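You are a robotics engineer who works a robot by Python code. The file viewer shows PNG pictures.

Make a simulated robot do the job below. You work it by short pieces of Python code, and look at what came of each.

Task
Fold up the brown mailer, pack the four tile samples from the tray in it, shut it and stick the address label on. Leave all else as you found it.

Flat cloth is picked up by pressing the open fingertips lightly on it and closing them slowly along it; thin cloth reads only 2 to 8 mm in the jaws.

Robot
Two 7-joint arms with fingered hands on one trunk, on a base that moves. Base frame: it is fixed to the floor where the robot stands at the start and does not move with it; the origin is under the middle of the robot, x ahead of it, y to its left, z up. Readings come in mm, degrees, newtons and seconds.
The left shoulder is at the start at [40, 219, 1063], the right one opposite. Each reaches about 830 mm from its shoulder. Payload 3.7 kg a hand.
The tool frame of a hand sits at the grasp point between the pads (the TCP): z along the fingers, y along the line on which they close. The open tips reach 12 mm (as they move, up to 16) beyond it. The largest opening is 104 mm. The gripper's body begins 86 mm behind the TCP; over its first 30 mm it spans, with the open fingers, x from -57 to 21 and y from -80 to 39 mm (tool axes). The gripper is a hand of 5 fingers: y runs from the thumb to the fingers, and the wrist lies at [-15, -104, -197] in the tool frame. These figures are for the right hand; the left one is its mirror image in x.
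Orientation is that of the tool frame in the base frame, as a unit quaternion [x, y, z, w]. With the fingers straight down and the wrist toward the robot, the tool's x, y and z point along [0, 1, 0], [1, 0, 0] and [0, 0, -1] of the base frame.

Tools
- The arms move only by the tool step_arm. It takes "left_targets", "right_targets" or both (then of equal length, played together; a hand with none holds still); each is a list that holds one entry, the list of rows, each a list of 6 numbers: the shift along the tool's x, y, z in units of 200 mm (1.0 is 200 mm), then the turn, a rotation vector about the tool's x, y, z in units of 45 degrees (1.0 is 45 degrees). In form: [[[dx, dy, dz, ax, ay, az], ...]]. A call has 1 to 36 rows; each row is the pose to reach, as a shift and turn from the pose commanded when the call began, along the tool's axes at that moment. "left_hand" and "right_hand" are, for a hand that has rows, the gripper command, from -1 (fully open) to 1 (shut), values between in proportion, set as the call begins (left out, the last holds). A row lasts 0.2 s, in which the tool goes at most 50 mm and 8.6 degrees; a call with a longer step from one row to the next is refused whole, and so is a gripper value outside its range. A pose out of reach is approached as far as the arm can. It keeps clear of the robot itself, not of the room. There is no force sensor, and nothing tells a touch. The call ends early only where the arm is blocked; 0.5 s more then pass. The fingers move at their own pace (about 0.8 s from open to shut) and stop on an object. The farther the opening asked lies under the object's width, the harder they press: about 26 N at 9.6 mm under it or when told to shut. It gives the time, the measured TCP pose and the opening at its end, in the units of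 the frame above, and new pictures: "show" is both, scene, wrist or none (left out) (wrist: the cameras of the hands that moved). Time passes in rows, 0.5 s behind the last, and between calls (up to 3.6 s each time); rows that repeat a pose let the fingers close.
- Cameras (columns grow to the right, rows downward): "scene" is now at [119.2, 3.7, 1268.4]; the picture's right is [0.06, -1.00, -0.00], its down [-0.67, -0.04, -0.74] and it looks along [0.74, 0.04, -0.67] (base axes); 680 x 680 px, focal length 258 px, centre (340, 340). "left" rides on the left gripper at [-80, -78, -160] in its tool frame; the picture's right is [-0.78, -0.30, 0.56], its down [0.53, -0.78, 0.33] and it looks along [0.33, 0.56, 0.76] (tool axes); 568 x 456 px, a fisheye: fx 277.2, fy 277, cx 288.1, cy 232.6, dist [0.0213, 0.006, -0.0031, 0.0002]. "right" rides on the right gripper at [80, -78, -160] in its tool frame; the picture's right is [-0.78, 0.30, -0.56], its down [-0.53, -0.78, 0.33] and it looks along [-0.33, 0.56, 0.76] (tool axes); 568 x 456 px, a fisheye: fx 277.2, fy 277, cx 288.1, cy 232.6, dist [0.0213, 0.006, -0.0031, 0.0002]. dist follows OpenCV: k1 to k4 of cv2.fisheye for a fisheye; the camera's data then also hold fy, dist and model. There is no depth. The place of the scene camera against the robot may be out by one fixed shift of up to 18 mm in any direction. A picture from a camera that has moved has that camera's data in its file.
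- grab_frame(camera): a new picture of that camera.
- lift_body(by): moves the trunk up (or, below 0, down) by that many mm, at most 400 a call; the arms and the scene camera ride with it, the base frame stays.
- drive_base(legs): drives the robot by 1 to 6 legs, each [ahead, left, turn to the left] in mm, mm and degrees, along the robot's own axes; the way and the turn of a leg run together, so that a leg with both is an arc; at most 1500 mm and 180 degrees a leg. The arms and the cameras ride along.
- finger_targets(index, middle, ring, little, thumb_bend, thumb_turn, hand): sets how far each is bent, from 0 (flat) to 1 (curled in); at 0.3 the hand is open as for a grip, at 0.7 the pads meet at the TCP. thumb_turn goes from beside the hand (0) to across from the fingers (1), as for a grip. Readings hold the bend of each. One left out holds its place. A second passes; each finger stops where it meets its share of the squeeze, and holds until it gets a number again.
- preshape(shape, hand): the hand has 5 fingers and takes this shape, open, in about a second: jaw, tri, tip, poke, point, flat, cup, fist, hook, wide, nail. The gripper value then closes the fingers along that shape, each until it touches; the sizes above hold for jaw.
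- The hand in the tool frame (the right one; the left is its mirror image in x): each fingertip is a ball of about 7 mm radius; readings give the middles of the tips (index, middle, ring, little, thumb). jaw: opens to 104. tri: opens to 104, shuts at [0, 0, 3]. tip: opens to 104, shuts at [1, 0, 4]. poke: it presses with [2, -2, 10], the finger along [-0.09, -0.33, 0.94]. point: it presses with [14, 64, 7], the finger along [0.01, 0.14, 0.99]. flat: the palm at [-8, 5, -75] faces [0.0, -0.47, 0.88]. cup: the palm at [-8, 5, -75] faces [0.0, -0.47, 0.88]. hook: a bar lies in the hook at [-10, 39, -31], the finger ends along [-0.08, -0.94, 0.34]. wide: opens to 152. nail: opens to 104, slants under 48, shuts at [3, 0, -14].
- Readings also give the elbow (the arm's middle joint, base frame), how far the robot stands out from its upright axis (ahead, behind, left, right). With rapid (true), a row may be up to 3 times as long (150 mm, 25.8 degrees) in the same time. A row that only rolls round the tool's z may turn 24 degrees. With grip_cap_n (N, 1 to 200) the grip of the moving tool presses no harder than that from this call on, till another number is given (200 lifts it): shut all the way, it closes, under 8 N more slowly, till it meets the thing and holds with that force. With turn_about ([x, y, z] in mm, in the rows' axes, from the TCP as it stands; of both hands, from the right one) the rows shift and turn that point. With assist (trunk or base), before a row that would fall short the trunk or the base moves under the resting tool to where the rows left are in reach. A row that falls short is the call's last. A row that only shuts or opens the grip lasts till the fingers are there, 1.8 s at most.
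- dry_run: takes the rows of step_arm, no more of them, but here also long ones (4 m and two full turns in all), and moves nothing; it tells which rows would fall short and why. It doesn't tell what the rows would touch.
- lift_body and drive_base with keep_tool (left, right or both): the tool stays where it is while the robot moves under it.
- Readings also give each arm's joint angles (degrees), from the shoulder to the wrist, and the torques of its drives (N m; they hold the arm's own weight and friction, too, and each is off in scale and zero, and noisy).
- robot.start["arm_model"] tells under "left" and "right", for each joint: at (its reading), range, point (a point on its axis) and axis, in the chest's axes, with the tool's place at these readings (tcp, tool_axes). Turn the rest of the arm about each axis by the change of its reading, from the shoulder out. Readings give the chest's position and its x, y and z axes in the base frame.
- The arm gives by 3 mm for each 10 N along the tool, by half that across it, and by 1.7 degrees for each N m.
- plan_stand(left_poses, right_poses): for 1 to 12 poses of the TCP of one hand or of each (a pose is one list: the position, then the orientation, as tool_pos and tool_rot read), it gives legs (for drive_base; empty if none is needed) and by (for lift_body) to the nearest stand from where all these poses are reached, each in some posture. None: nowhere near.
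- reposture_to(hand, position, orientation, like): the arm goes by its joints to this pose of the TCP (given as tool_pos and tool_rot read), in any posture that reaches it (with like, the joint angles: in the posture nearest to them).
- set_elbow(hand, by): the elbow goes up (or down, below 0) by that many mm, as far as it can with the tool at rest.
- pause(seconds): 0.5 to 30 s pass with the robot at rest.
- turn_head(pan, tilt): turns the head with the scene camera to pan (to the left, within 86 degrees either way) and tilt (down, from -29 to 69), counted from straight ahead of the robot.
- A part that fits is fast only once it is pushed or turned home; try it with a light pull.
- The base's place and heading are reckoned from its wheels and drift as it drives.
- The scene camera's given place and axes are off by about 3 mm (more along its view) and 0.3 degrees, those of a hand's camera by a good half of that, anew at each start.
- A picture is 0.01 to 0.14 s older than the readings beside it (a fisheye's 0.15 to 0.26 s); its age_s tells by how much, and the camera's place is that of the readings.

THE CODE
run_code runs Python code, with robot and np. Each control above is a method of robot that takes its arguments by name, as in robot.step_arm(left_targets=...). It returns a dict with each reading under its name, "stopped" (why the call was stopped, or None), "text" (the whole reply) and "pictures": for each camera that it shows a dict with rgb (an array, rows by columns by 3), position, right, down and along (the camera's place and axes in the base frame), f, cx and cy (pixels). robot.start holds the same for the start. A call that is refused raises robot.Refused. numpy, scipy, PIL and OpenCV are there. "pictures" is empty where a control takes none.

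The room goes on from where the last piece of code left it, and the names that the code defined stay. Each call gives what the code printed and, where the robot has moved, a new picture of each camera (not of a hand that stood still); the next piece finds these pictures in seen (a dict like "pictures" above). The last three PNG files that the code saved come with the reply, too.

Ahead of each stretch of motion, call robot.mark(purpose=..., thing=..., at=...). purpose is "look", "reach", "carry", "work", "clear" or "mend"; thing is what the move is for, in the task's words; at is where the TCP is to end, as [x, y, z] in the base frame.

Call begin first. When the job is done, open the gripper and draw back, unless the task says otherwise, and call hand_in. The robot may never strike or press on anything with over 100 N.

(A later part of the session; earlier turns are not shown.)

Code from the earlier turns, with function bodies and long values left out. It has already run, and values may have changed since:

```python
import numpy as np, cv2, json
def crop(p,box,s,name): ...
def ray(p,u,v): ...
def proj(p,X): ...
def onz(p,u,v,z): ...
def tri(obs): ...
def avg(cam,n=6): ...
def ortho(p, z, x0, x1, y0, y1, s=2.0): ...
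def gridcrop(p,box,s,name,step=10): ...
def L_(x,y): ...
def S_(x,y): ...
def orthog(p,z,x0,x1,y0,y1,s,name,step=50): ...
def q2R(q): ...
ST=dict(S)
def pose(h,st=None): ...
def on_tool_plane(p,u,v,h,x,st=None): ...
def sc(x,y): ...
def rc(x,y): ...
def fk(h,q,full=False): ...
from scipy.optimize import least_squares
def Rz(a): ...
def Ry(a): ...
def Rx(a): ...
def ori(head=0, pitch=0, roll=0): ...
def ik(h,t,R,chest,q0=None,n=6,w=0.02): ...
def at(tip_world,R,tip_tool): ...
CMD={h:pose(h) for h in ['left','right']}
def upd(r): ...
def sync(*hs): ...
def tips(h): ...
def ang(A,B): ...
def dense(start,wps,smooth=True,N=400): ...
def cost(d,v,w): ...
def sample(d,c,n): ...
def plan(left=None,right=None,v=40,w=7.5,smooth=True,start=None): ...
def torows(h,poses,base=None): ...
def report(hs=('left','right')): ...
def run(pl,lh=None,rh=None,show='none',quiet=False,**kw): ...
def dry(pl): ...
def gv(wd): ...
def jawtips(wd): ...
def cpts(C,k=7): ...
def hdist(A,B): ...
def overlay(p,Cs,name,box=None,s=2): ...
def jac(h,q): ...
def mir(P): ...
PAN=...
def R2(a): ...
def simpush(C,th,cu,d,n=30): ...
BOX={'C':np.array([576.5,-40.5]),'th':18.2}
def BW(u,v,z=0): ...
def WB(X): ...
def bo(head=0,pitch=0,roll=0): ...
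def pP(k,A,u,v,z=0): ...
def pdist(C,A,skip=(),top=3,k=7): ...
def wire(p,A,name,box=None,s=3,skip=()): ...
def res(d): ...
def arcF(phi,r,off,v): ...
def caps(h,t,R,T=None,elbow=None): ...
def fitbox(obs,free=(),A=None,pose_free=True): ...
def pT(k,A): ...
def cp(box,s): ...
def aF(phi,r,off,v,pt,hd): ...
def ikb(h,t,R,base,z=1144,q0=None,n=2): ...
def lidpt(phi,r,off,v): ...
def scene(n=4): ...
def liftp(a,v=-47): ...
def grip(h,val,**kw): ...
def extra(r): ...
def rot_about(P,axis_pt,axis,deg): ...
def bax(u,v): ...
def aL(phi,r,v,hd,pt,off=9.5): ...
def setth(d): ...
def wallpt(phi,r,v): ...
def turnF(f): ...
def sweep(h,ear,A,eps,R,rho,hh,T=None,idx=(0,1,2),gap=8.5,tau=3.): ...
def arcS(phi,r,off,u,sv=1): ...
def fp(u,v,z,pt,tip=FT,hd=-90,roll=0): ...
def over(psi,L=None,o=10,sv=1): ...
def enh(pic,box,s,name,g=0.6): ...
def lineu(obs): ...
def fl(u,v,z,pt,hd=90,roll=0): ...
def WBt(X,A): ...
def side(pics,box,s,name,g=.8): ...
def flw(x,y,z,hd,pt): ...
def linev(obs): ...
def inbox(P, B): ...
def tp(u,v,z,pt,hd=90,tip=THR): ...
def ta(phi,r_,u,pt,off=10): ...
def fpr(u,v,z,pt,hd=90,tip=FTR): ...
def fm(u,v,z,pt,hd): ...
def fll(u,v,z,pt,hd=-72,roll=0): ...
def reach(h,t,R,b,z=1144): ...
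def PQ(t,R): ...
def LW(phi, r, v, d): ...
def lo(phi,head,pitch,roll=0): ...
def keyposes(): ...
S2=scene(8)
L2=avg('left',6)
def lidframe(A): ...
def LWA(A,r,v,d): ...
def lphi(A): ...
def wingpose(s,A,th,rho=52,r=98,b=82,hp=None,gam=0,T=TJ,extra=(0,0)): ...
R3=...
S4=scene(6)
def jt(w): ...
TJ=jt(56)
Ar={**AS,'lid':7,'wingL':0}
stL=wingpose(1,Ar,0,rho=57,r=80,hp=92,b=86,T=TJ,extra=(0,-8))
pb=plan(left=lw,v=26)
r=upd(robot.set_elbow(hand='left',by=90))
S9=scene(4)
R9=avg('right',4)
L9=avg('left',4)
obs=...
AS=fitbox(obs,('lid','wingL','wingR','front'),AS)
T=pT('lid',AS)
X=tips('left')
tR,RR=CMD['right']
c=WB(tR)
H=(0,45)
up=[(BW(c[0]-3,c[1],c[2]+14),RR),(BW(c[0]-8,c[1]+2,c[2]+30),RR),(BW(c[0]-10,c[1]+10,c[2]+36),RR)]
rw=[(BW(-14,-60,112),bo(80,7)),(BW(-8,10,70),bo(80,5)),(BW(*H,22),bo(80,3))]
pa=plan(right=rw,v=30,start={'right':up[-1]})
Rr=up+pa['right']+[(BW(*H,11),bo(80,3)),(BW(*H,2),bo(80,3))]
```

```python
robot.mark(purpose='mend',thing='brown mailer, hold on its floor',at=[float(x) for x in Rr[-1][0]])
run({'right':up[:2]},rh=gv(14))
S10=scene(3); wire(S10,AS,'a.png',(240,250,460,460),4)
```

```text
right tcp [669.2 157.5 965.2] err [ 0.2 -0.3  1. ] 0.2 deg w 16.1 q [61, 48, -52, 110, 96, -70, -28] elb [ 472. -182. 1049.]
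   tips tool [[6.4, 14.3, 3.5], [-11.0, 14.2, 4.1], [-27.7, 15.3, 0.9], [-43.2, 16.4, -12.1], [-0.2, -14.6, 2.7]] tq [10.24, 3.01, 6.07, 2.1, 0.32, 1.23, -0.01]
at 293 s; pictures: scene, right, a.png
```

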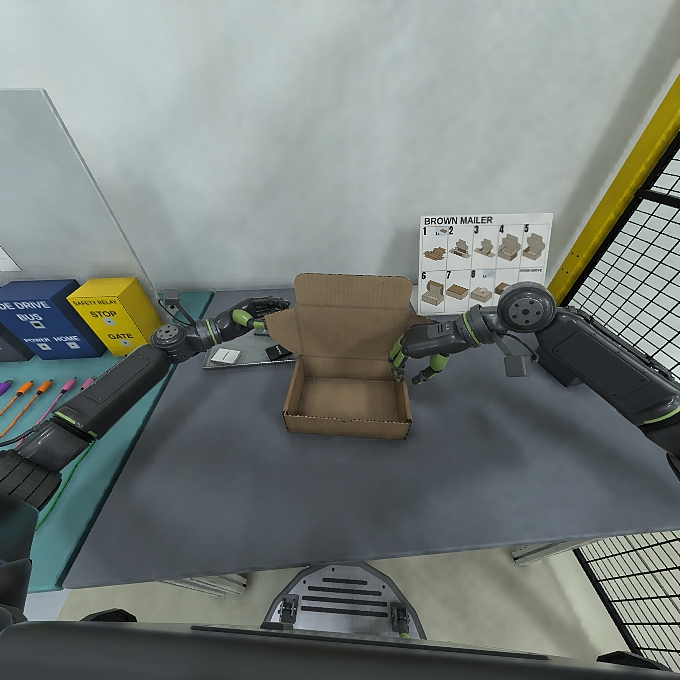

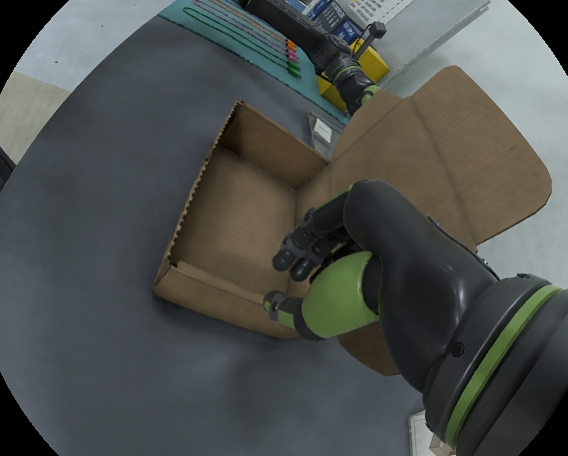

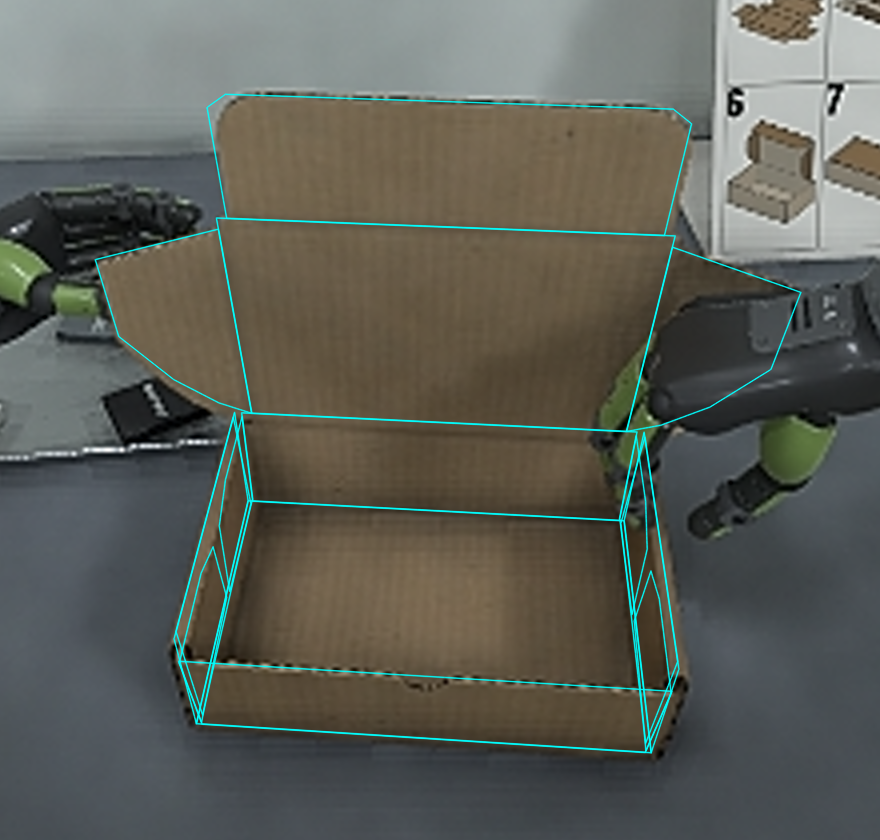

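```python
Rr2=Rr[2:]
stL=wingpose(1,AS,2,rho=57,r=80,hp=90,b=86,T=TJ,extra=(0,-3))
pb=plan(left=[stL],v=3); Ll=[CMD['left']]*(len(Rr2)-3)+[pb['left'][min(len(pb['left'])-1,int(len(pb['left'])*f))] for f in(.35,.7,1)]
run({'left':Ll,'right':Rr2},rh=gv(4)); print(WB(tips('right')).round(1))
S10=scene(3); wire(S10,AS,'a.png',(240,250,460,460),4)
```

```text
left tcp [ 801.5  442.9 1010.6] err [-1.6  1.1  0.8] 0.5 deg w 55.5 q [40, 49, -38, 80, 144, -42, 6] elb [427. 715. 988.]
   tips tool [[-5.7, 34.7, 3.5], [10.4, 34.6, 3.1], [27.8, 36.1, 0.3], [42.4, 37.3, -12.0], [0.2, -36.6, 2.9]] tq [10.98, 6.32, 6.59, 1.68, 0.77, -0.3, -0.18]
right tcp [683.2 321.3 866.3] err [ 0.6 -0.5 10. ] 0.6 deg w 2.7 q [61, 21, -68, 95, 73, -62, -15] elb [ 542.  -52. 1002.]
   tips tool [[5.9, 9.1, 3.6], [-11.8, 8.8, 3.6], [-28.3, 11.0, 1.0], [-43.2, 11.9, -13.0], [1.1, -9.2, 3.4]] tq [7.79, -0.28, 1.22, 0.66, -0.24, -0.1, -0.2]
[[-3.6 54.7  9. ]
 [13.8 51.4  9. ]
 [30.4 50.6 11.7]
 [45.  48.1 25.8]
 [-2.  35.9  8. ]]
at 296 s; pictures: scene, right, left, a.png
```

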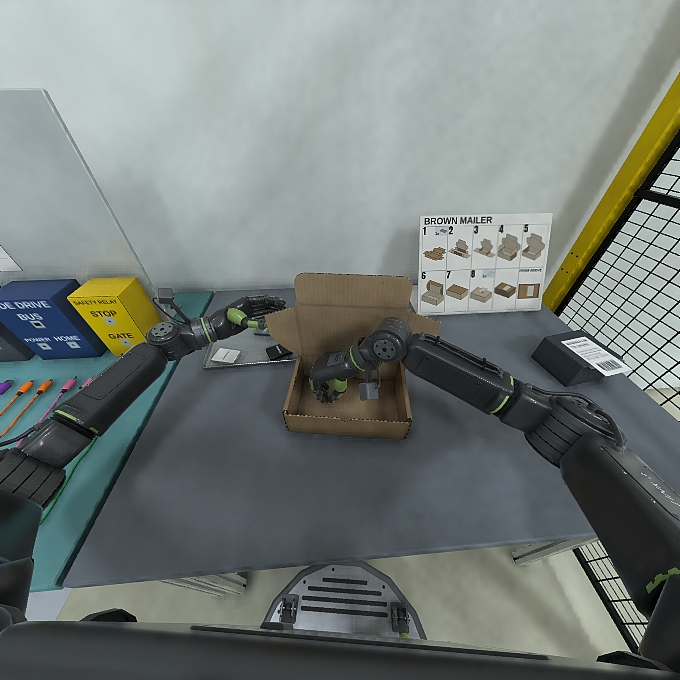

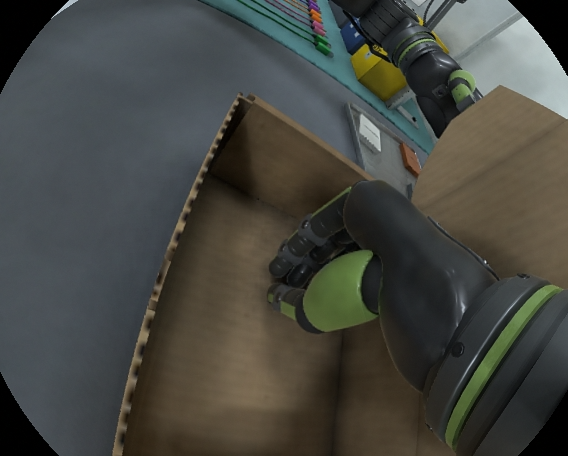

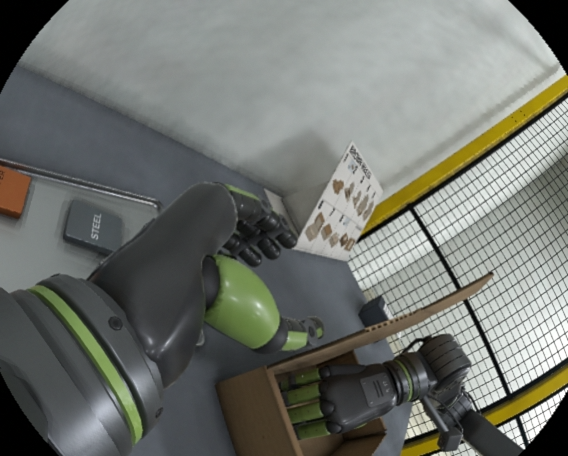

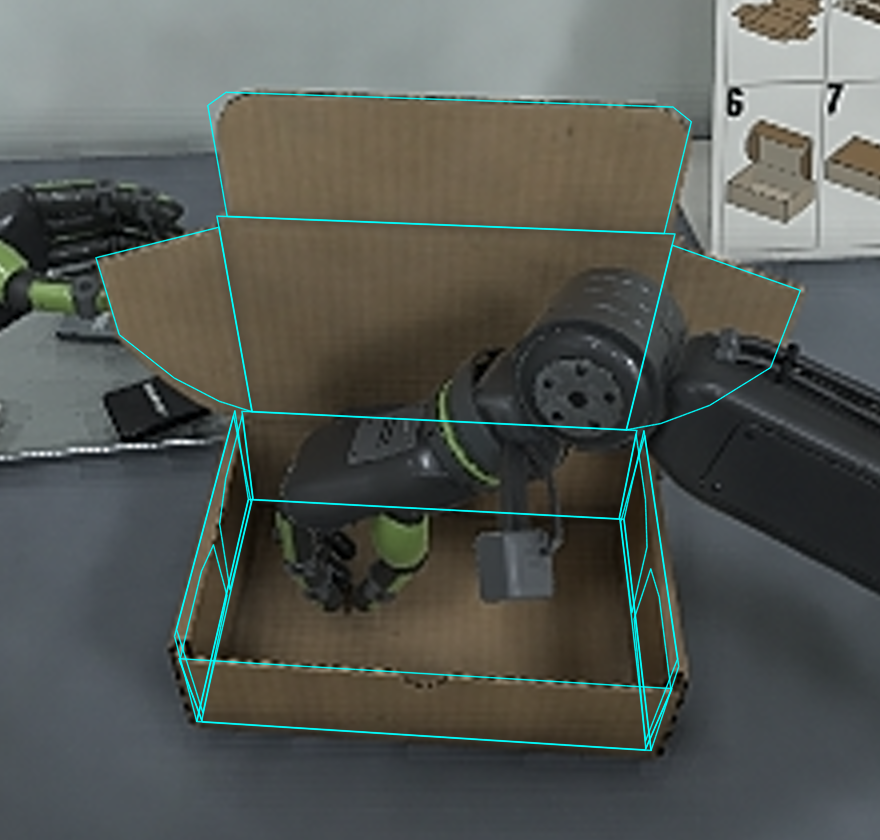

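```python
Slabel=scene(10)
seq=[(15,58,13,80,88),(30,57,17,80,85),(46,56,20,80,83)]
wp=[wingpose(1,{**AS,'lid':l},th,rho=rho,r=r_,hp=hp,b=86,T=TJ) for th,rho,l,r_,hp in seq]
CRr=caps('right',*pose('right'))
for (t,R),(th,rho,l,r_,hp) in zip(wp,seq): print(WB(t+R@(TJ[4]*[-1,1,1])).round(),pdist(caps('left',t,R,TJ),{**AS,'wingL':th,'lid':l}),hdist(caps('left',t,R,TJ),CRr))
pl=plan(left=wp,v=15); d=dry(pl)
if 'every row' in d['text']:
    robot.mark(purpose='work',thing='brown mailer, left wing of the lid',at=[float(x) for x in wp[-1][0]])
    run(pl); report(['right'])
    S11=scene(4); L11=avg('left',4); R11=avg('right',4)
    A11={**AS,'wingL':46,'lid':20}
    wire(S11,A11,'a.png',(240,250,460,460),4); wire(L11,A11,'b.png',(150,150,568,456),2)
```

```text
[ 60. 167. 153.] [(-1.0, 'wingL', 'th'), (49.7, 'lid', 'th'), (78.8, 'outL', 'th')] (104.9, 'th', 'back')
[ 41. 163. 148.] [(-1.0, 'wingL', 'th'), (49.0, 'lid', 'th'), (65.8, 'outL', 'f2')] (95.4, 'th', 'palm')
[ 24. 155. 142.] [(-1.0, 'wingL', 'th'), (43.1, 'lid', 'f1'), (51.1, 'outL', 'f3')] (82.6, 'th', 'palm')
6 rows; every row is in reach
left fingertips at the last pose, as now bent (base frame): [[777.0, 425.0, 1011.0], [779.0, 425.0, 994.0], [782.0, 429.0, 977.0], [787.0, 441.0, 963.0], [707.0, 432.0, 997.0]]
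left tcp [ 742.5  432.4 1001.3] err [-2.2  1.2  1. ] 0.1 deg w 55.0 q [22, 48, -22, 94, 138, -40, 2] elb [376. 714. 950.]
   tips tool [[-5.7, 34.7, 3.5], [10.4, 34.6, 3.1], [27.8, 36.1, 0.3], [42.4, 37.3, -12.0], [1.0, -35.0, 3.6]] tq [7.29, 7.4, 5.78, 2.97, 0.73, -0.84, -0.29]
right tcp [683.1 322.  864.5] err [0.5 0.2 8.2] 0.6 deg w 3.7 q [61, 21, -68, 94, 73, -63, -15] elb [ 540.  -50. 1007.]
   tips tool [[5.9, 9.1, 3.6], [-11.8, 8.8, 3.6], [-28.3, 11.0, 1.0], [-43.2, 11.9, -13.0], [-0.3, -10.1, 3.7]] tq [7.93, 0.2, 1.46, 0.57, -0.38, 0.19, -0.27]
at 298 s; pictures: scene, left, a.png, b.png
```

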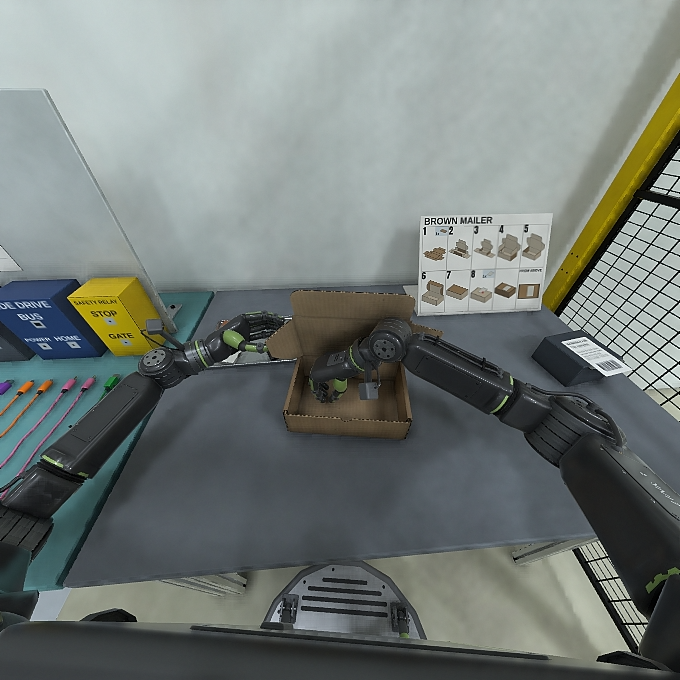

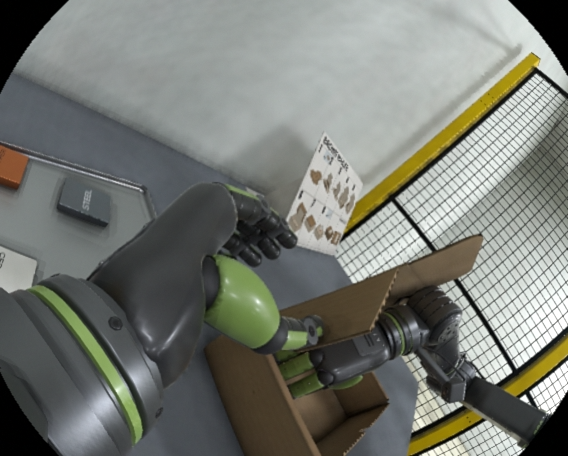

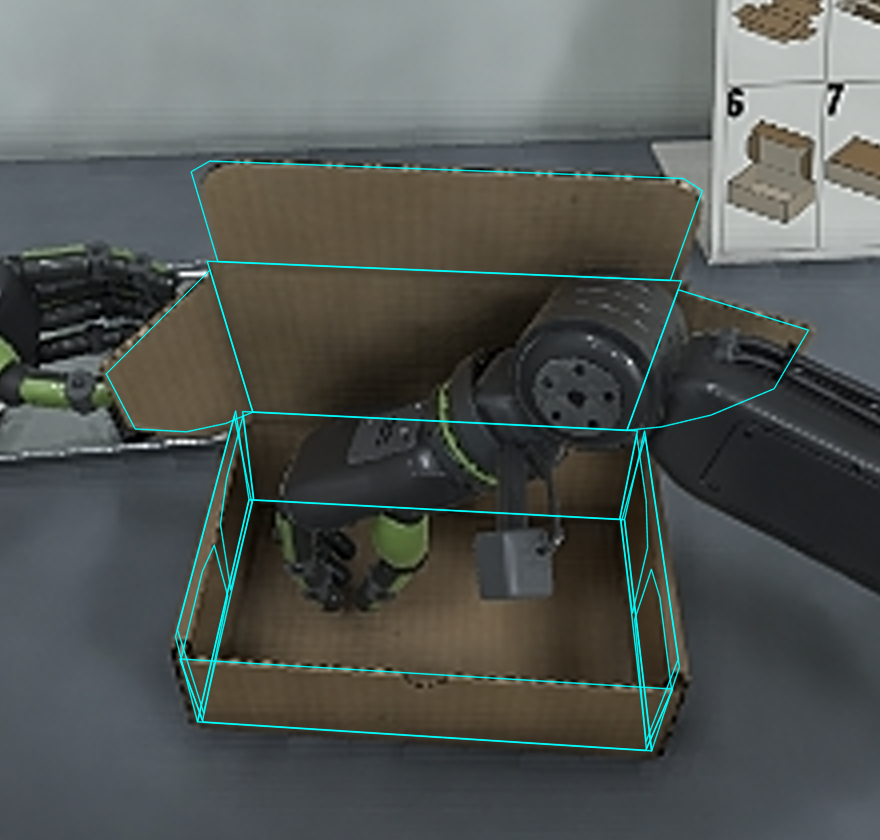

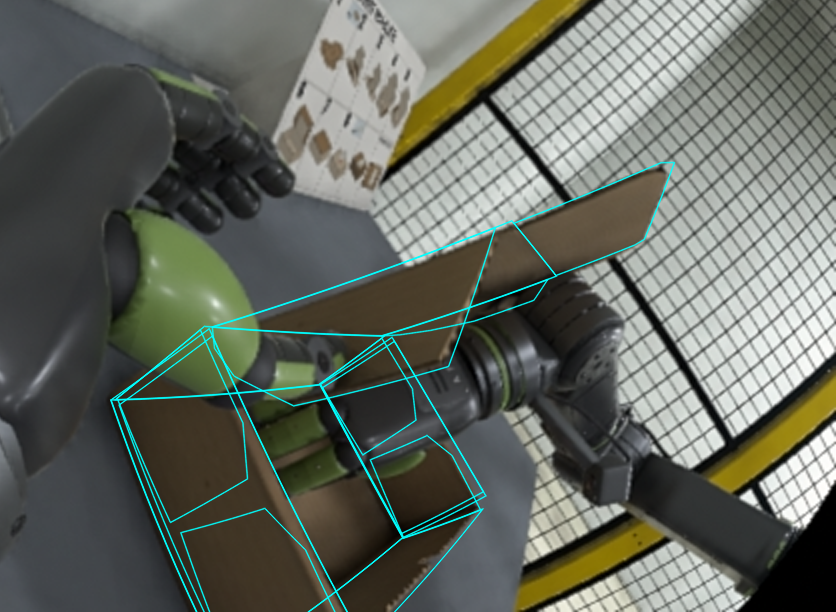

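```python
seq=[(62,54,20,81,82),(80,51,17,83,82),(95,49,14,85,83),(112,48,12,86,84)]
wp=[wingpose(1,{**AS,'lid':l},th,rho=rho,r=r_,hp=hp,b=86,T=TJ) for th,rho,l,r_,hp in seq]
for (t,R),(th,rho,l,r_,hp) in zip(wp,seq): print(WB(t+R@(TJ[4]*[-1,1,1])).round(),pdist(caps('left',t,R,TJ),{**AS,'wingL':th,'lid':l}),hdist(caps('left',t,R,TJ),CRr),pdist(CRr,{**AS,'wingL':th,'lid':l},skip=[k for k in PAN if k!='wingL']))
pl=plan(left=wp,v=14); d=dry(pl)
if 'every row' in d['text']:
    robot.mark(purpose='work',thing='brown mailer, left wing of the lid',at=[float(x) for x in wp[-1][0]])
    run(pl); report(['right'])
    S12=scene(4); L12=avg('left',4); R12=avg('right',4)
    A12={**AS,'wingL':112,'lid':12}
    wire(S12,A12,'a.png',(240,250,460,460),4); wire(L12,A12,'b.png',(150,150,568,456),2)
```

```text
[ 15. 143. 140.] [(-1.0, 'wingL', 'th'), (28.0, 'lid', 'f1'), (38.5, 'outL', 'f3')] (70.5, 'th', 'back') [(46.9, 'wingL', 'back')]
[ 13. 127. 144.] [(-1.0, 'wingL', 'th'), (14.4, 'lid', 'f1'), (31.2, 'outL', 'f3')] (59.6, 'th', 'back') [(42.4, 'wingL', 'palm')]
[ 15. 114. 149.] [(-1.0, 'wingL', 'th'), (10.2, 'lid', 'f1'), (31.3, 'outL', 'f3')] (53.8, 'th', 'palm') [(31.0, 'wingL', 'palm')]
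[ 19. 100. 152.] [(-1.0, 'wingL', 'th'), (11.8, 'lid', 'f3'), (35.2, 'outL', 'f3')] (47.9, 'th', 'palm') [(20.1, 'wingL', 'palm')]
6 rows; every row is in reach
left fingertips at the last pose, as now bent (base frame): [[771.0, 370.0, 1021.0], [773.0, 370.0, 1004.0], [776.0, 374.0, 987.0], [780.0, 386.0, 972.0], [702.0, 377.0, 1008.0]]
left tcp [ 735.9  378.  1012. ] err [-2.6  1.6  1.6] 0.2 deg w 56.3 q [26, 47, -29, 100, 132, -30, 9] elb [389. 705. 951.]
   tips tool [[-5.7, 34.7, 3.5], [10.4, 34.6, 3.1], [27.8, 36.1, 0.3], [42.4, 37.3, -12.0], [-0.3, -36.5, 2.6]] tq [8.33, 6.63, 5.97, 3.22, 0.58, -0.16, -0.12]
right tcp [682.9 322.2 864.9] err [0.3 0.4 8.6] 0.7 deg w 2.4 q [61, 20, -68, 94, 73, -63, -15] elb [ 542.  -50. 1005.]
   tips tool [[5.9, 9.1, 3.6], [-11.8, 8.8, 3.6], [-28.3, 11.0, 1.0], [-43.2, 11.9, -13.0], [-0.3, -10.1, 3.7]] tq [7.42, 0.82, 1.82, 0.54, -0.45, 0.03, -0.36]
at 300 s; pictures: scene, left, a.png, b.png
```

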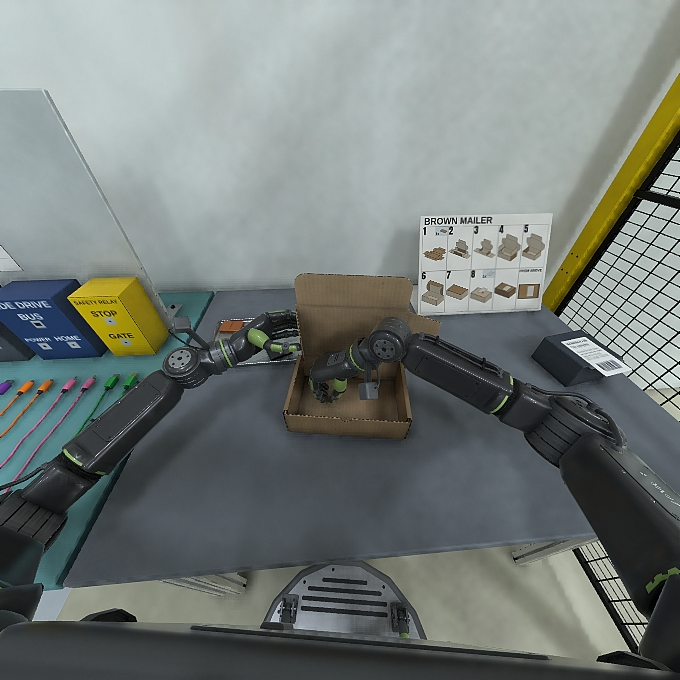

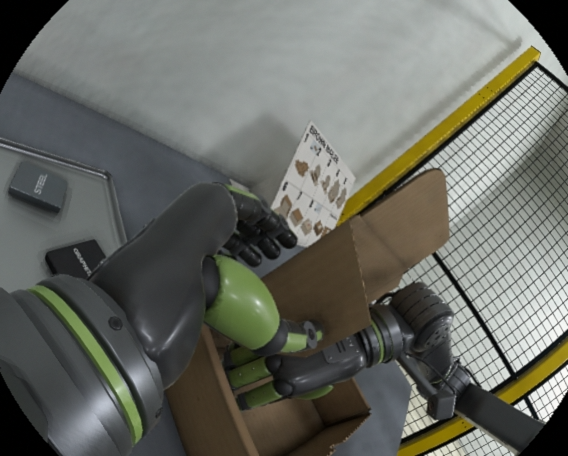

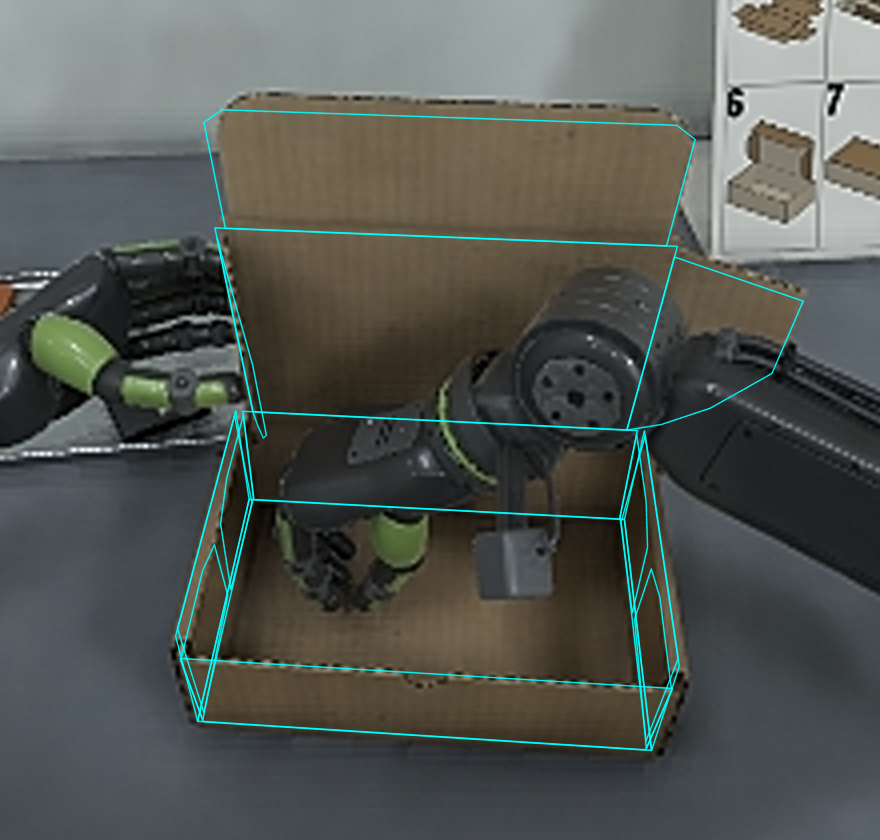

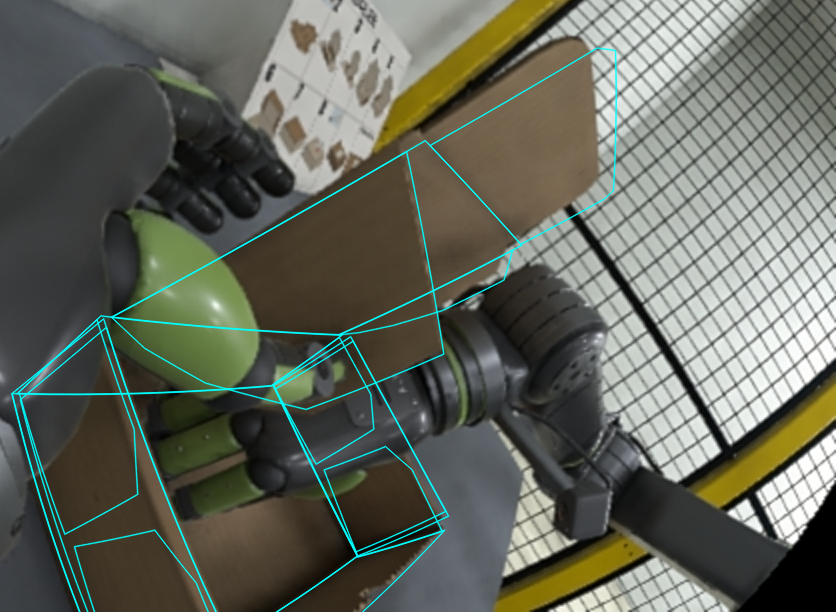

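```python
enh(S4,(195,305,315,375),9,'a.png',g=0.8); enh(L11,(0,130,170,310),6,'b.png',g=0.8); enh(L12,(0,130,140,300),6,'c.png',g=0.8)
```

```text
at 300 s; pictures: a.png, b.png, c.png
```

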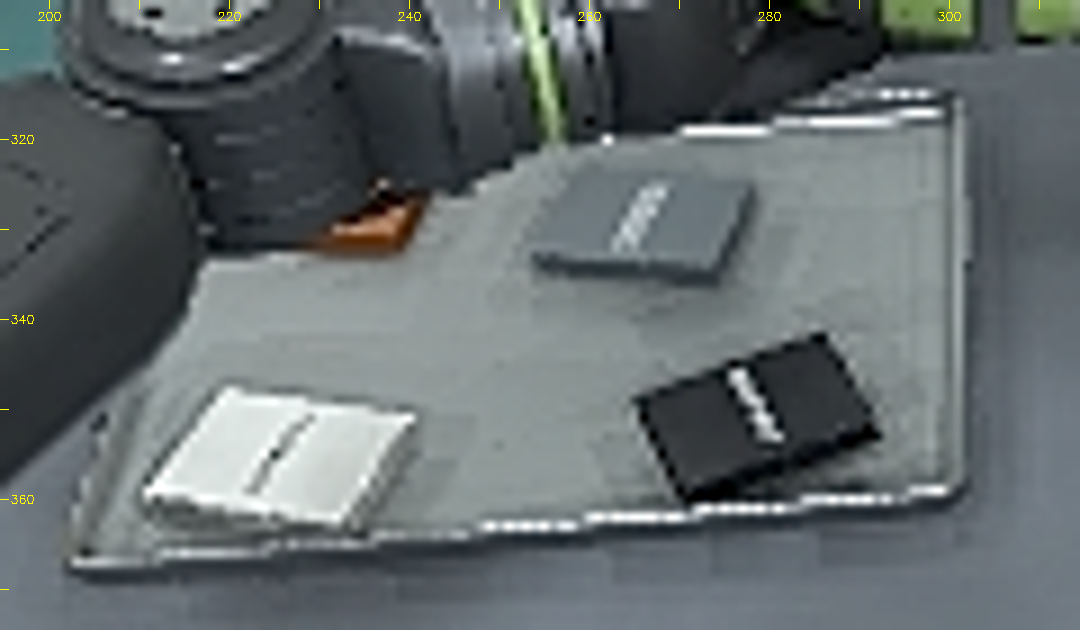

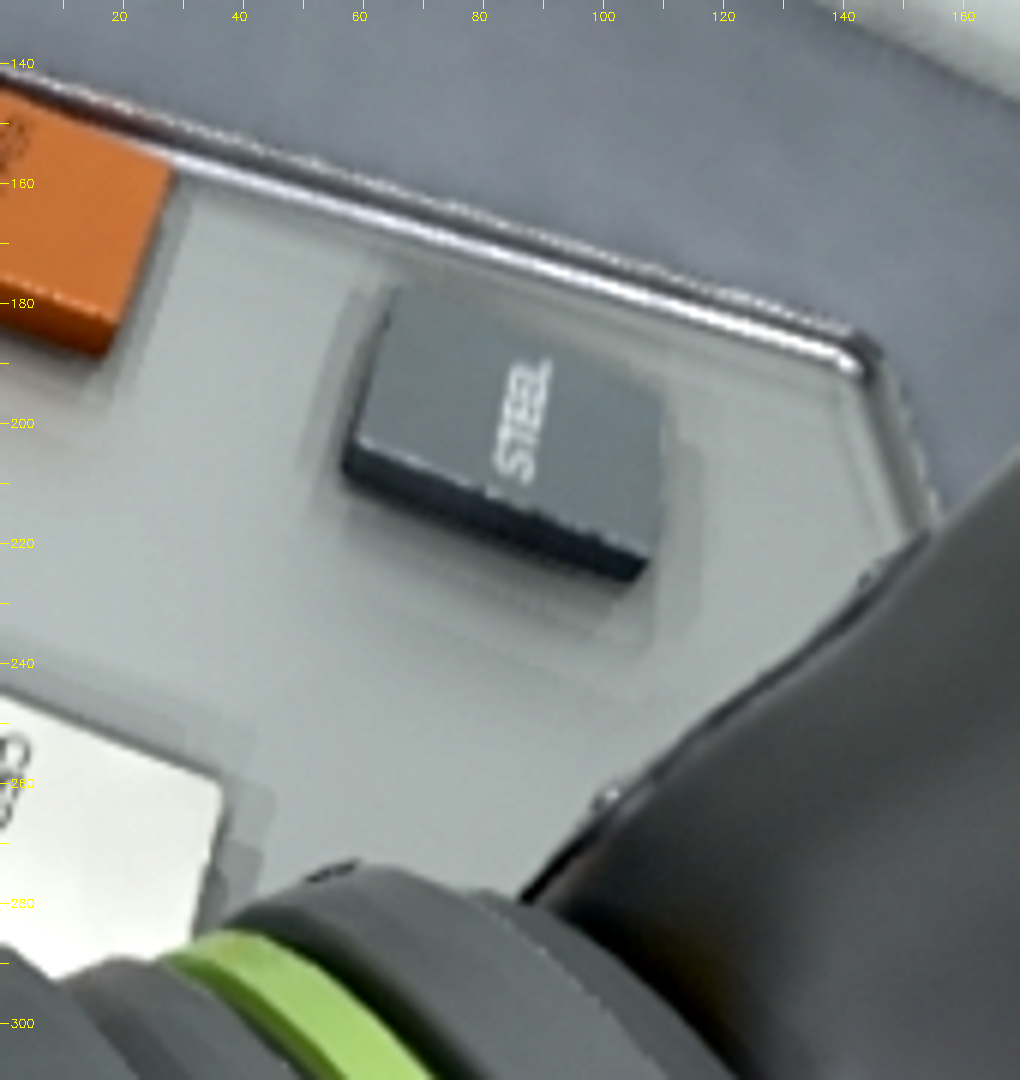

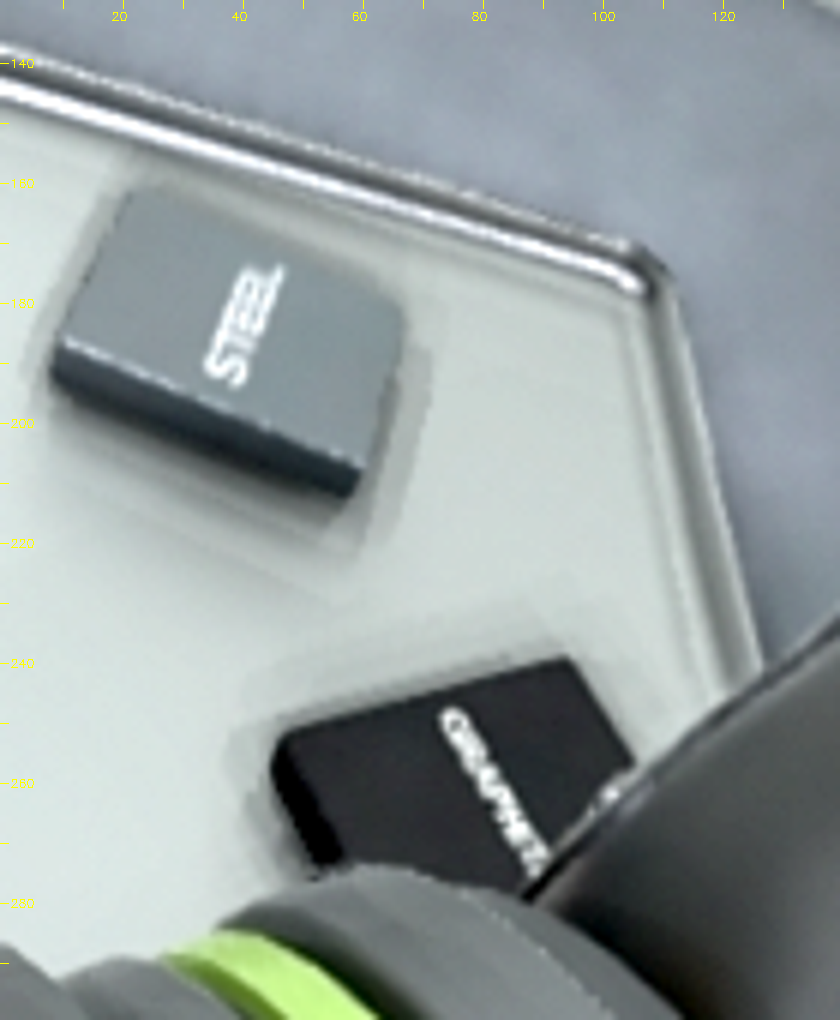

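```python
enh(S12,(195,305,315,375),9,'a.png',g=0.8); enh(L9,(0,130,170,310),6,'b.png',g=0.8); enh(R3,(365,70,440,165),10,'c.png',g=0.8)
```

```text
at 300 s; pictures: a.png, b.png, c.png
```

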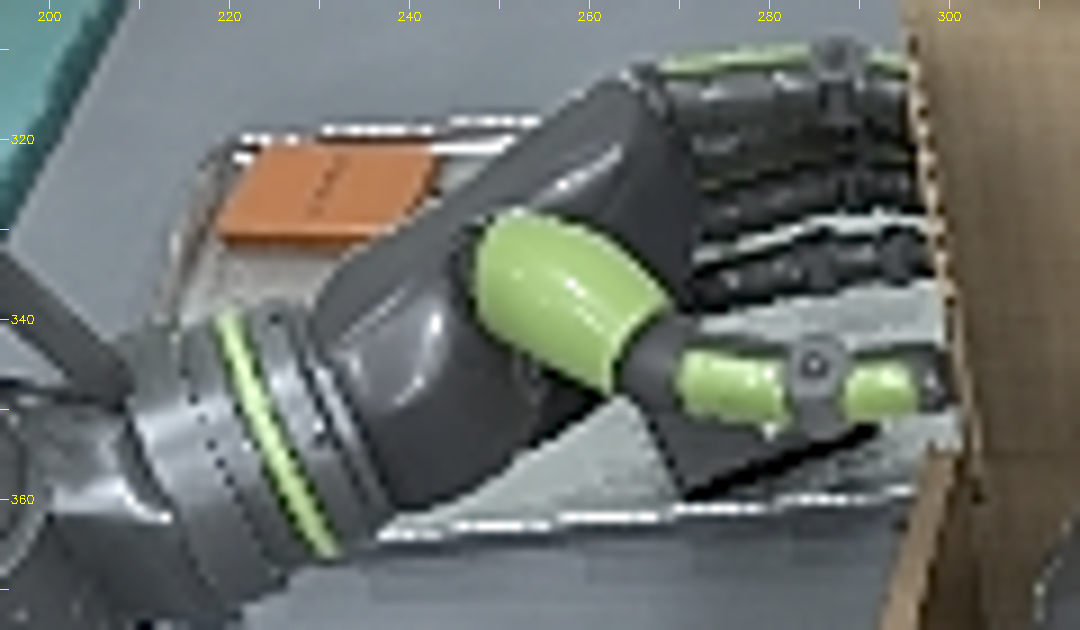

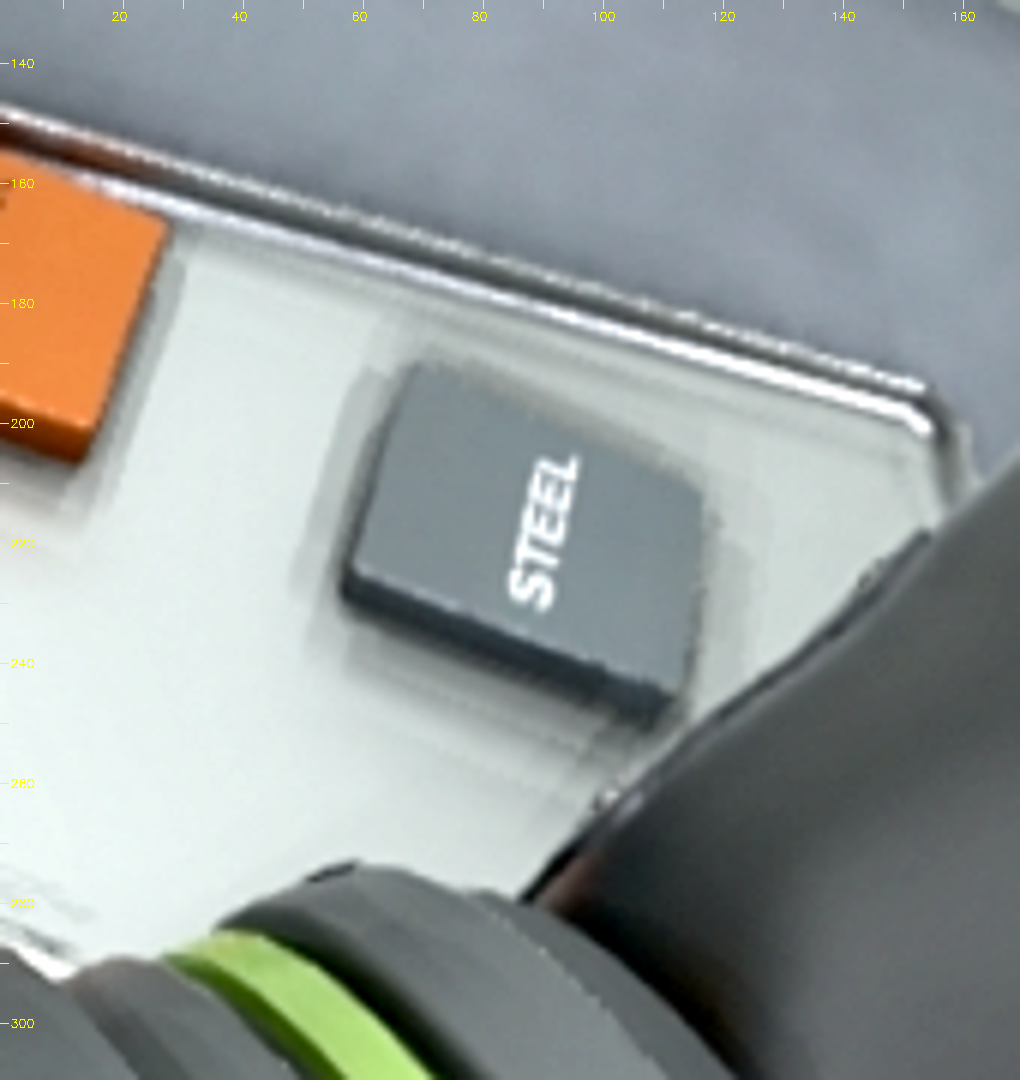

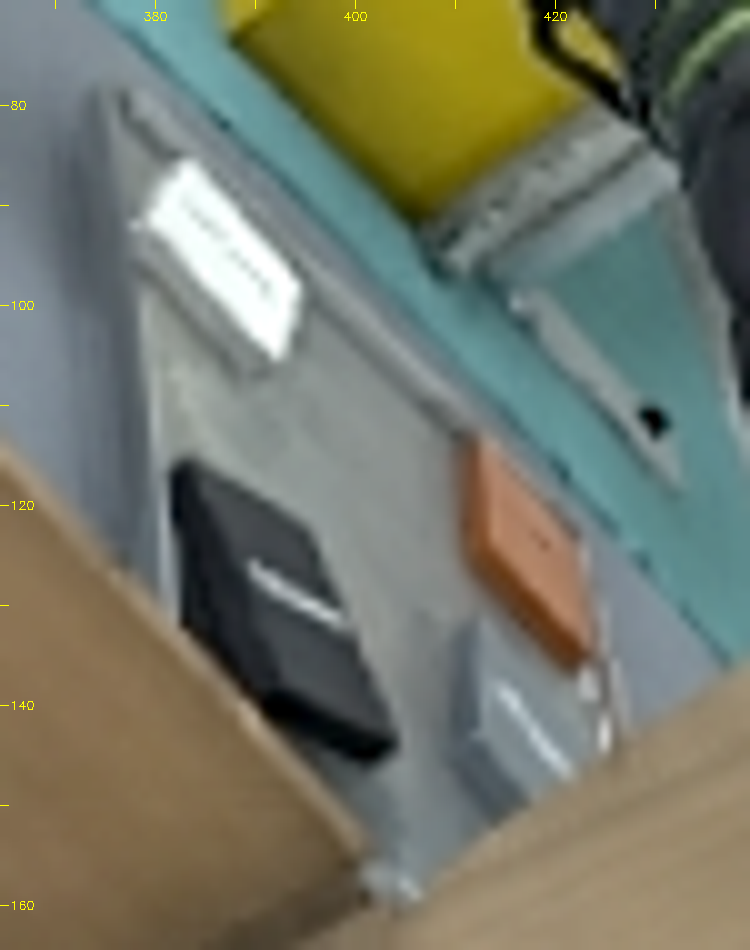

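```python
CS={'a':(-1,1),'b':(-1,-1),'c':(1,-1),'d':(1,1)}
TO={'grey':[(S4,'a',253.7,332.3),(S4,'b',274,333.7),(S4,'c',278,324.8),(S4,'d',259,323.2),(L11,'a',58.5,202),(L11,'b',107.5,222),(L11,'c',110,196),(L11,'d',67,176),(L11,'A',57,208.5),(L11,'B',104.5,227),(L12,'a',9.5,186),(L12,'b',59.5,207),(L12,'c',67,181),(L12,'d',22,160),(L12,'A',8.5,193.5),(L12,'B',57.5,212.5),(L9,'a',58.5,224),(L9,'b',112.5,245.5),(L9,'c',117,211.5),(L9,'d',69,189.5)],
'black':[(S4,'a',270,358.5),(S4,'b',291.5,351.3),(S4,'c',286,341.3),(S4,'d',265,349),(L2,'c',236.5,396.5),(L2,'b',256.5,372),(L2,'a',288.5,412),(L2,'d',265.5,435.5),(L12,'d',47.5,251.5),(L12,'c',94,239)],
'white':[(S4,'a',210.3,359),(S4,'b',232,361.5),(S4,'c',240.7,350.3),(S4,'d',219.5,347.3),(L11,'c',37.5,260.5),(R3,'b',379,91),(R3,'c',392.5,105.5),(R3,'d',394.5,98),(R3,'a',383.5,85)],
'orange':[(S12,'a',218.7,330),(S12,'d',224.3,320.7),(S12,'c',243.3,321.3),(S2,'b',238.7,330.8),(L11,'c',29,158),(L11,'b',19,183),(L11,'B',17,189.5),(L9,'c',27.5,167),(L9,'b',14.5,200.5),(L9,'B',12.5,207)]}
names=list(TO)
def tcorner(x,i,k):
    Wd,Ln,zt,Hh=x[:4]; cx,cy,a=x[4+3*i:7+3*i]; s=CS[k.lower()]
    return np.r_[np.array([cx,cy])+R2(a)@[s[0]*Wd/2,s[1]*Ln/2],zt-(Hh if k.isupper() else 0)]
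def res(x,only=None):
    o=[]
    for i,n in enumerate(names):
        for p,k,u,v in TO[n]:
            q=p
            if p['rgb'].shape[0]==680: q=dict(p); q['position']=p['position']+x[-3:]
            o.append((proj(q,tcorner(x,i,k))-[u,v])*(0.3 if p is R3 else 1))
    return np.r_[np.concatenate(o),x[-3:]*0.15]
x0=[45,59,866,11,916,519,-8,830,464,32,805,601,-8,922,636,-8,0,0,0]
o=least_squares(res,x0); print(o.x.round(1),np.abs(o.fun).max().round(1),o.fun.std().round(2))
TILE={n:o.x[4+3*i:7+3*i] for i,n in enumerate(names)}; TW,TL_,TZ,TH=o.x[:4]; dS=o.x[-3:]
def sh(p): q=dict(p); q['position']=p['position']+dS; return q
print('BR',tri([(L2,175.5,389),(L11,144,184),(L12,107.5,169),(L9,155.5,193),(sh(S4),301,314.3)]))
for z in (864,): print([onz(sh(S4),202,367.3,z).round(),onz(sh(S4),301,359,z).round(),onz(L2,268,342,z).round(),onz(sh(S12),221,319.7,z).round()])
```

```text
[ 4.570e+01  5.910e+01  8.659e+02  8.000e+00  9.223e+02  5.244e+02
 -3.700e+00  8.311e+02  4.652e+02  3.220e+01  8.077e+02  6.007e+02
 -7.000e+00  9.309e+02  6.318e+02  3.000e-01  7.000e-01 -1.800e+00
 -1.600e+00] 2.5 0.87
BR (array([1009.9717266 ,  431.95817107,  856.24235598]), [6.926847433123362, 4.226165022581674, 4.0803318396977035, 1.64610664608372, 1.8554347907661564])
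[array([762., 646., 864.]), array([804., 399., 864.]), array([802., 397., 864.]), array([958., 676., 864.])]
at 300 s; pictures: none, as the robot has not moved
```

```python
RO={'B':[(L11,0,141),(L11,80,164),(L11,138,184),(L12,0,137),(L12,50,153),(L12,104,170),(L9,0,147),(L9,80,172),(L9,152,193.5),(sh(S4),296,315),(sh(S12),224,319.7),(sh(S12),250,318),(L2,176.5,394),(L2,186,432)],
'F':[(sh(S4),208,367.3),(sh(S4),252,363),(sh(S4),296,359),(L2,274,354),(L2,292,405),(L2,311,452),(R3,375.5,85),(R3,380.5,128)],
'R':[(L2,182,386),(L2,220,365),(L2,258,345),(L11,149,194),(L11,155,212),(L12,113,180),(L12,126,238),(sh(S4),302,320),(sh(S4),302,355)],
'L':[(sh(S4),203,363),(sh(S2),209.5,345),(sh(S12),214,331),(sh(S12),218,323),(R3,380,80),(R3,408,107)]}
def rres(x):
    o=[]
    for k,L in RO.items():
        for p,u,v in L:
            a=(onz(p,u,v,x[5])[:2]-x[:2])@R2(x[2]); o.append({'B':a[0]-x[3],'F':a[0]+x[3],'L':a[1]-x[4],'R':a[1]+x[4]}[k]*(.3 if p is R3 else 1))
    return np.array(o)
o=least_squares(rres,[880,535,9,100,127,862]); TR=o.x; print(TR.round(1),o.fun.round(1))
x=np.r_[TW,TL_,TZ,TH,np.concatenate([TILE[n] for n in names])]
for i,n in enumerate(names):
    c=TILE[n]; out=[]
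    for nm,dv in(('front',(-TW/2,0)),('back',(TW/2,0)),('left',(0,TL_/2)),('right',(0,-TL_/2))):
        a=(c[:2]+R2(c[2])@dv-TR[:2])@R2(TR[2]); out.append('%s %.0f'%(nm,{'front':a[0]+TR[3],'back':TR[3]-a[0],'left':TR[4]-a[1],'right':a[1]+TR[4]}[nm]))
    print(n,c.round(1),out)
```

```text
[879.9 539.2   9.4  99.1 128.3 863.2] [ 2.5  7.1  3.9 -0.3 -0.1  1.  -0.1 -0.7  0.1 -0.2  0.1 -0.  -6.8 -6.5
 -0.9  1.7  3.3 -2.1 -0.4 -0.2 -2.4 -1.8  0.2 -2.4 -1.8 -0.1  0.2  2.4
  2.5 -0.7 -0.2 -1.9 -0.3  2.1 -0.7  1.   1.5]
grey [922.3 524.4  -3.7] ['front 116', 'back 37', 'left 121', 'right 78']
black [831.1 465.2  32.2] ['front 18', 'back 138', 'left 166', 'right 36']
white [807.7 600.7  -7. ] ['front 16', 'back 138', 'left 28', 'right 172']
orange [9.309e+02 6.318e+02 3.000e-01] ['front 142', 'back 11', 'left 16', 'right 182']
at 300 s; pictures: none, as the robot has not moved
```

```python
AS.update(lid=9,wingL=58)
tL,RL=CMD['left']; vb=np.r_[R2(BOX['th'])@[0,1],0]; ub=np.r_[R2(BOX['th'])@[1,0],0]
c=TILE['black']; Rb=ori(c[2]-90,0); offx=-4
pre=(np.r_[c[:2],925.]+Rb[:,0]*offx,Rb)
lw=[(tL+vb*55+ub*6,RL),pre]
pa=plan(left=lw,v=30,w=7.5); n=len(pa['left']); print(n)
tR,RR=CMD['right']; dv=np.array([6,-127,0.])
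pr=plan(right=[(tR+dv+[0,0,3],RR)],v=17)['right']; Rr=[CMD['right']]*3+pr; Rr+= [Rr[-1]]*(n-len(Rr)); print(len(Rr))
C0=BOX['C'].copy()
for i,((t,R),(t2,_)) in enumerate(zip(pa['left'],Rr)):
    BOX['C']=C0+(t2-tR)[:2]; C=caps('left',t,R,jt(74)); print(t.round(),pdist(C,AS,top=2),min(min(c_[1][2],c_[2][2])-c_[3] for c_ in C).round())
BOX['C']=C0
pl={'left':pa['left'],'right':Rr}; d=dry(pl)
```

```text
17
17
[ 740.  390. 1010.] [(-5.8, 'wingL', 'th'), (18.4, 'lid', 'f0')] 948.0
[ 742.  414. 1010.] [(-6.2, 'wingL', 'th'), (28.1, 'lid', 'f0')] 948.0
[ 754.  440. 1009.] [(11.9, 'wingL', 'th'), (53.2, 'lid', 'f0')] 950.0
[ 767.  450. 1002.] [(35.3, 'wingL', 'th'), (71.2, 'lid', 'f0')] 959.0
[775. 454. 996.] [(57.9, 'wingL', 'th'), (86.5, 'lid', 'f0')] 959.0
[781. 457. 989.] [(81.6, 'wingL', 'th'), (101.7, 'lid', 'f0')] 957.0
[787. 458. 983.] [(104.8, 'wingL', 'th'), (116.0, 'lid', 'f0')] 955.0
[792. 460. 977.] [(127.4, 'wingL', 'th'), (129.9, 'lid', 'f0')] 953.0
[797. 461. 971.] [(141.8, 'wingL', 'f0'), (142.9, 'outL', 'f0')] 950.0
[801. 461. 965.] [(154.0, 'outL', 'f0'), (154.6, 'wingL', 'f0')] 944.0
[805. 462. 959.] [(163.7, 'outL', 'f0'), (165.3, 'wingL', 'f0')] 939.0
[810. 462. 953.] [(168.1, 'outL', 'f0'), (170.6, 'earBL', 'f0')] 933.0
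[814. 463. 947.] [(166.3, 'outL', 'f0'), (168.5, 'earBL', 'f0')] 929.0
[818. 463. 941.] [(165.3, 'outL', 'f0'), (167.1, 'earBL', 'f0')] 924.0
[822. 463. 934.] [(165.1, 'outL', 'f0'), (166.4, 'earBL', 'f0')] 920.0
[826. 463. 928.] [(163.2, 'outL', 'p0'), (165.4, 'back', 'p0')] 916.0
[828. 463. 925.] [(160.7, 'outL', 'p0'), (162.7, 'back', 'p0')] 914.0
17 rows; every row is in reach
left fingertips at the last pose, as now bent (base frame): [[840.0, 431.0, 921.0], [854.0, 440.0, 921.0], [869.0, 449.0, 925.0], [883.0, 455.0, 937.0], [806.0, 495.0, 923.0]]
right fingertips at the last pose, as now bent (base frame): [[685.0, 204.0, 857.0], [702.0, 201.0, 857.0], [718.0, 198.0, 860.0], [733.0, 197.0, 873.0], [687.0, 184.0, 857.0]]
at 300 s; pictures: scene
```

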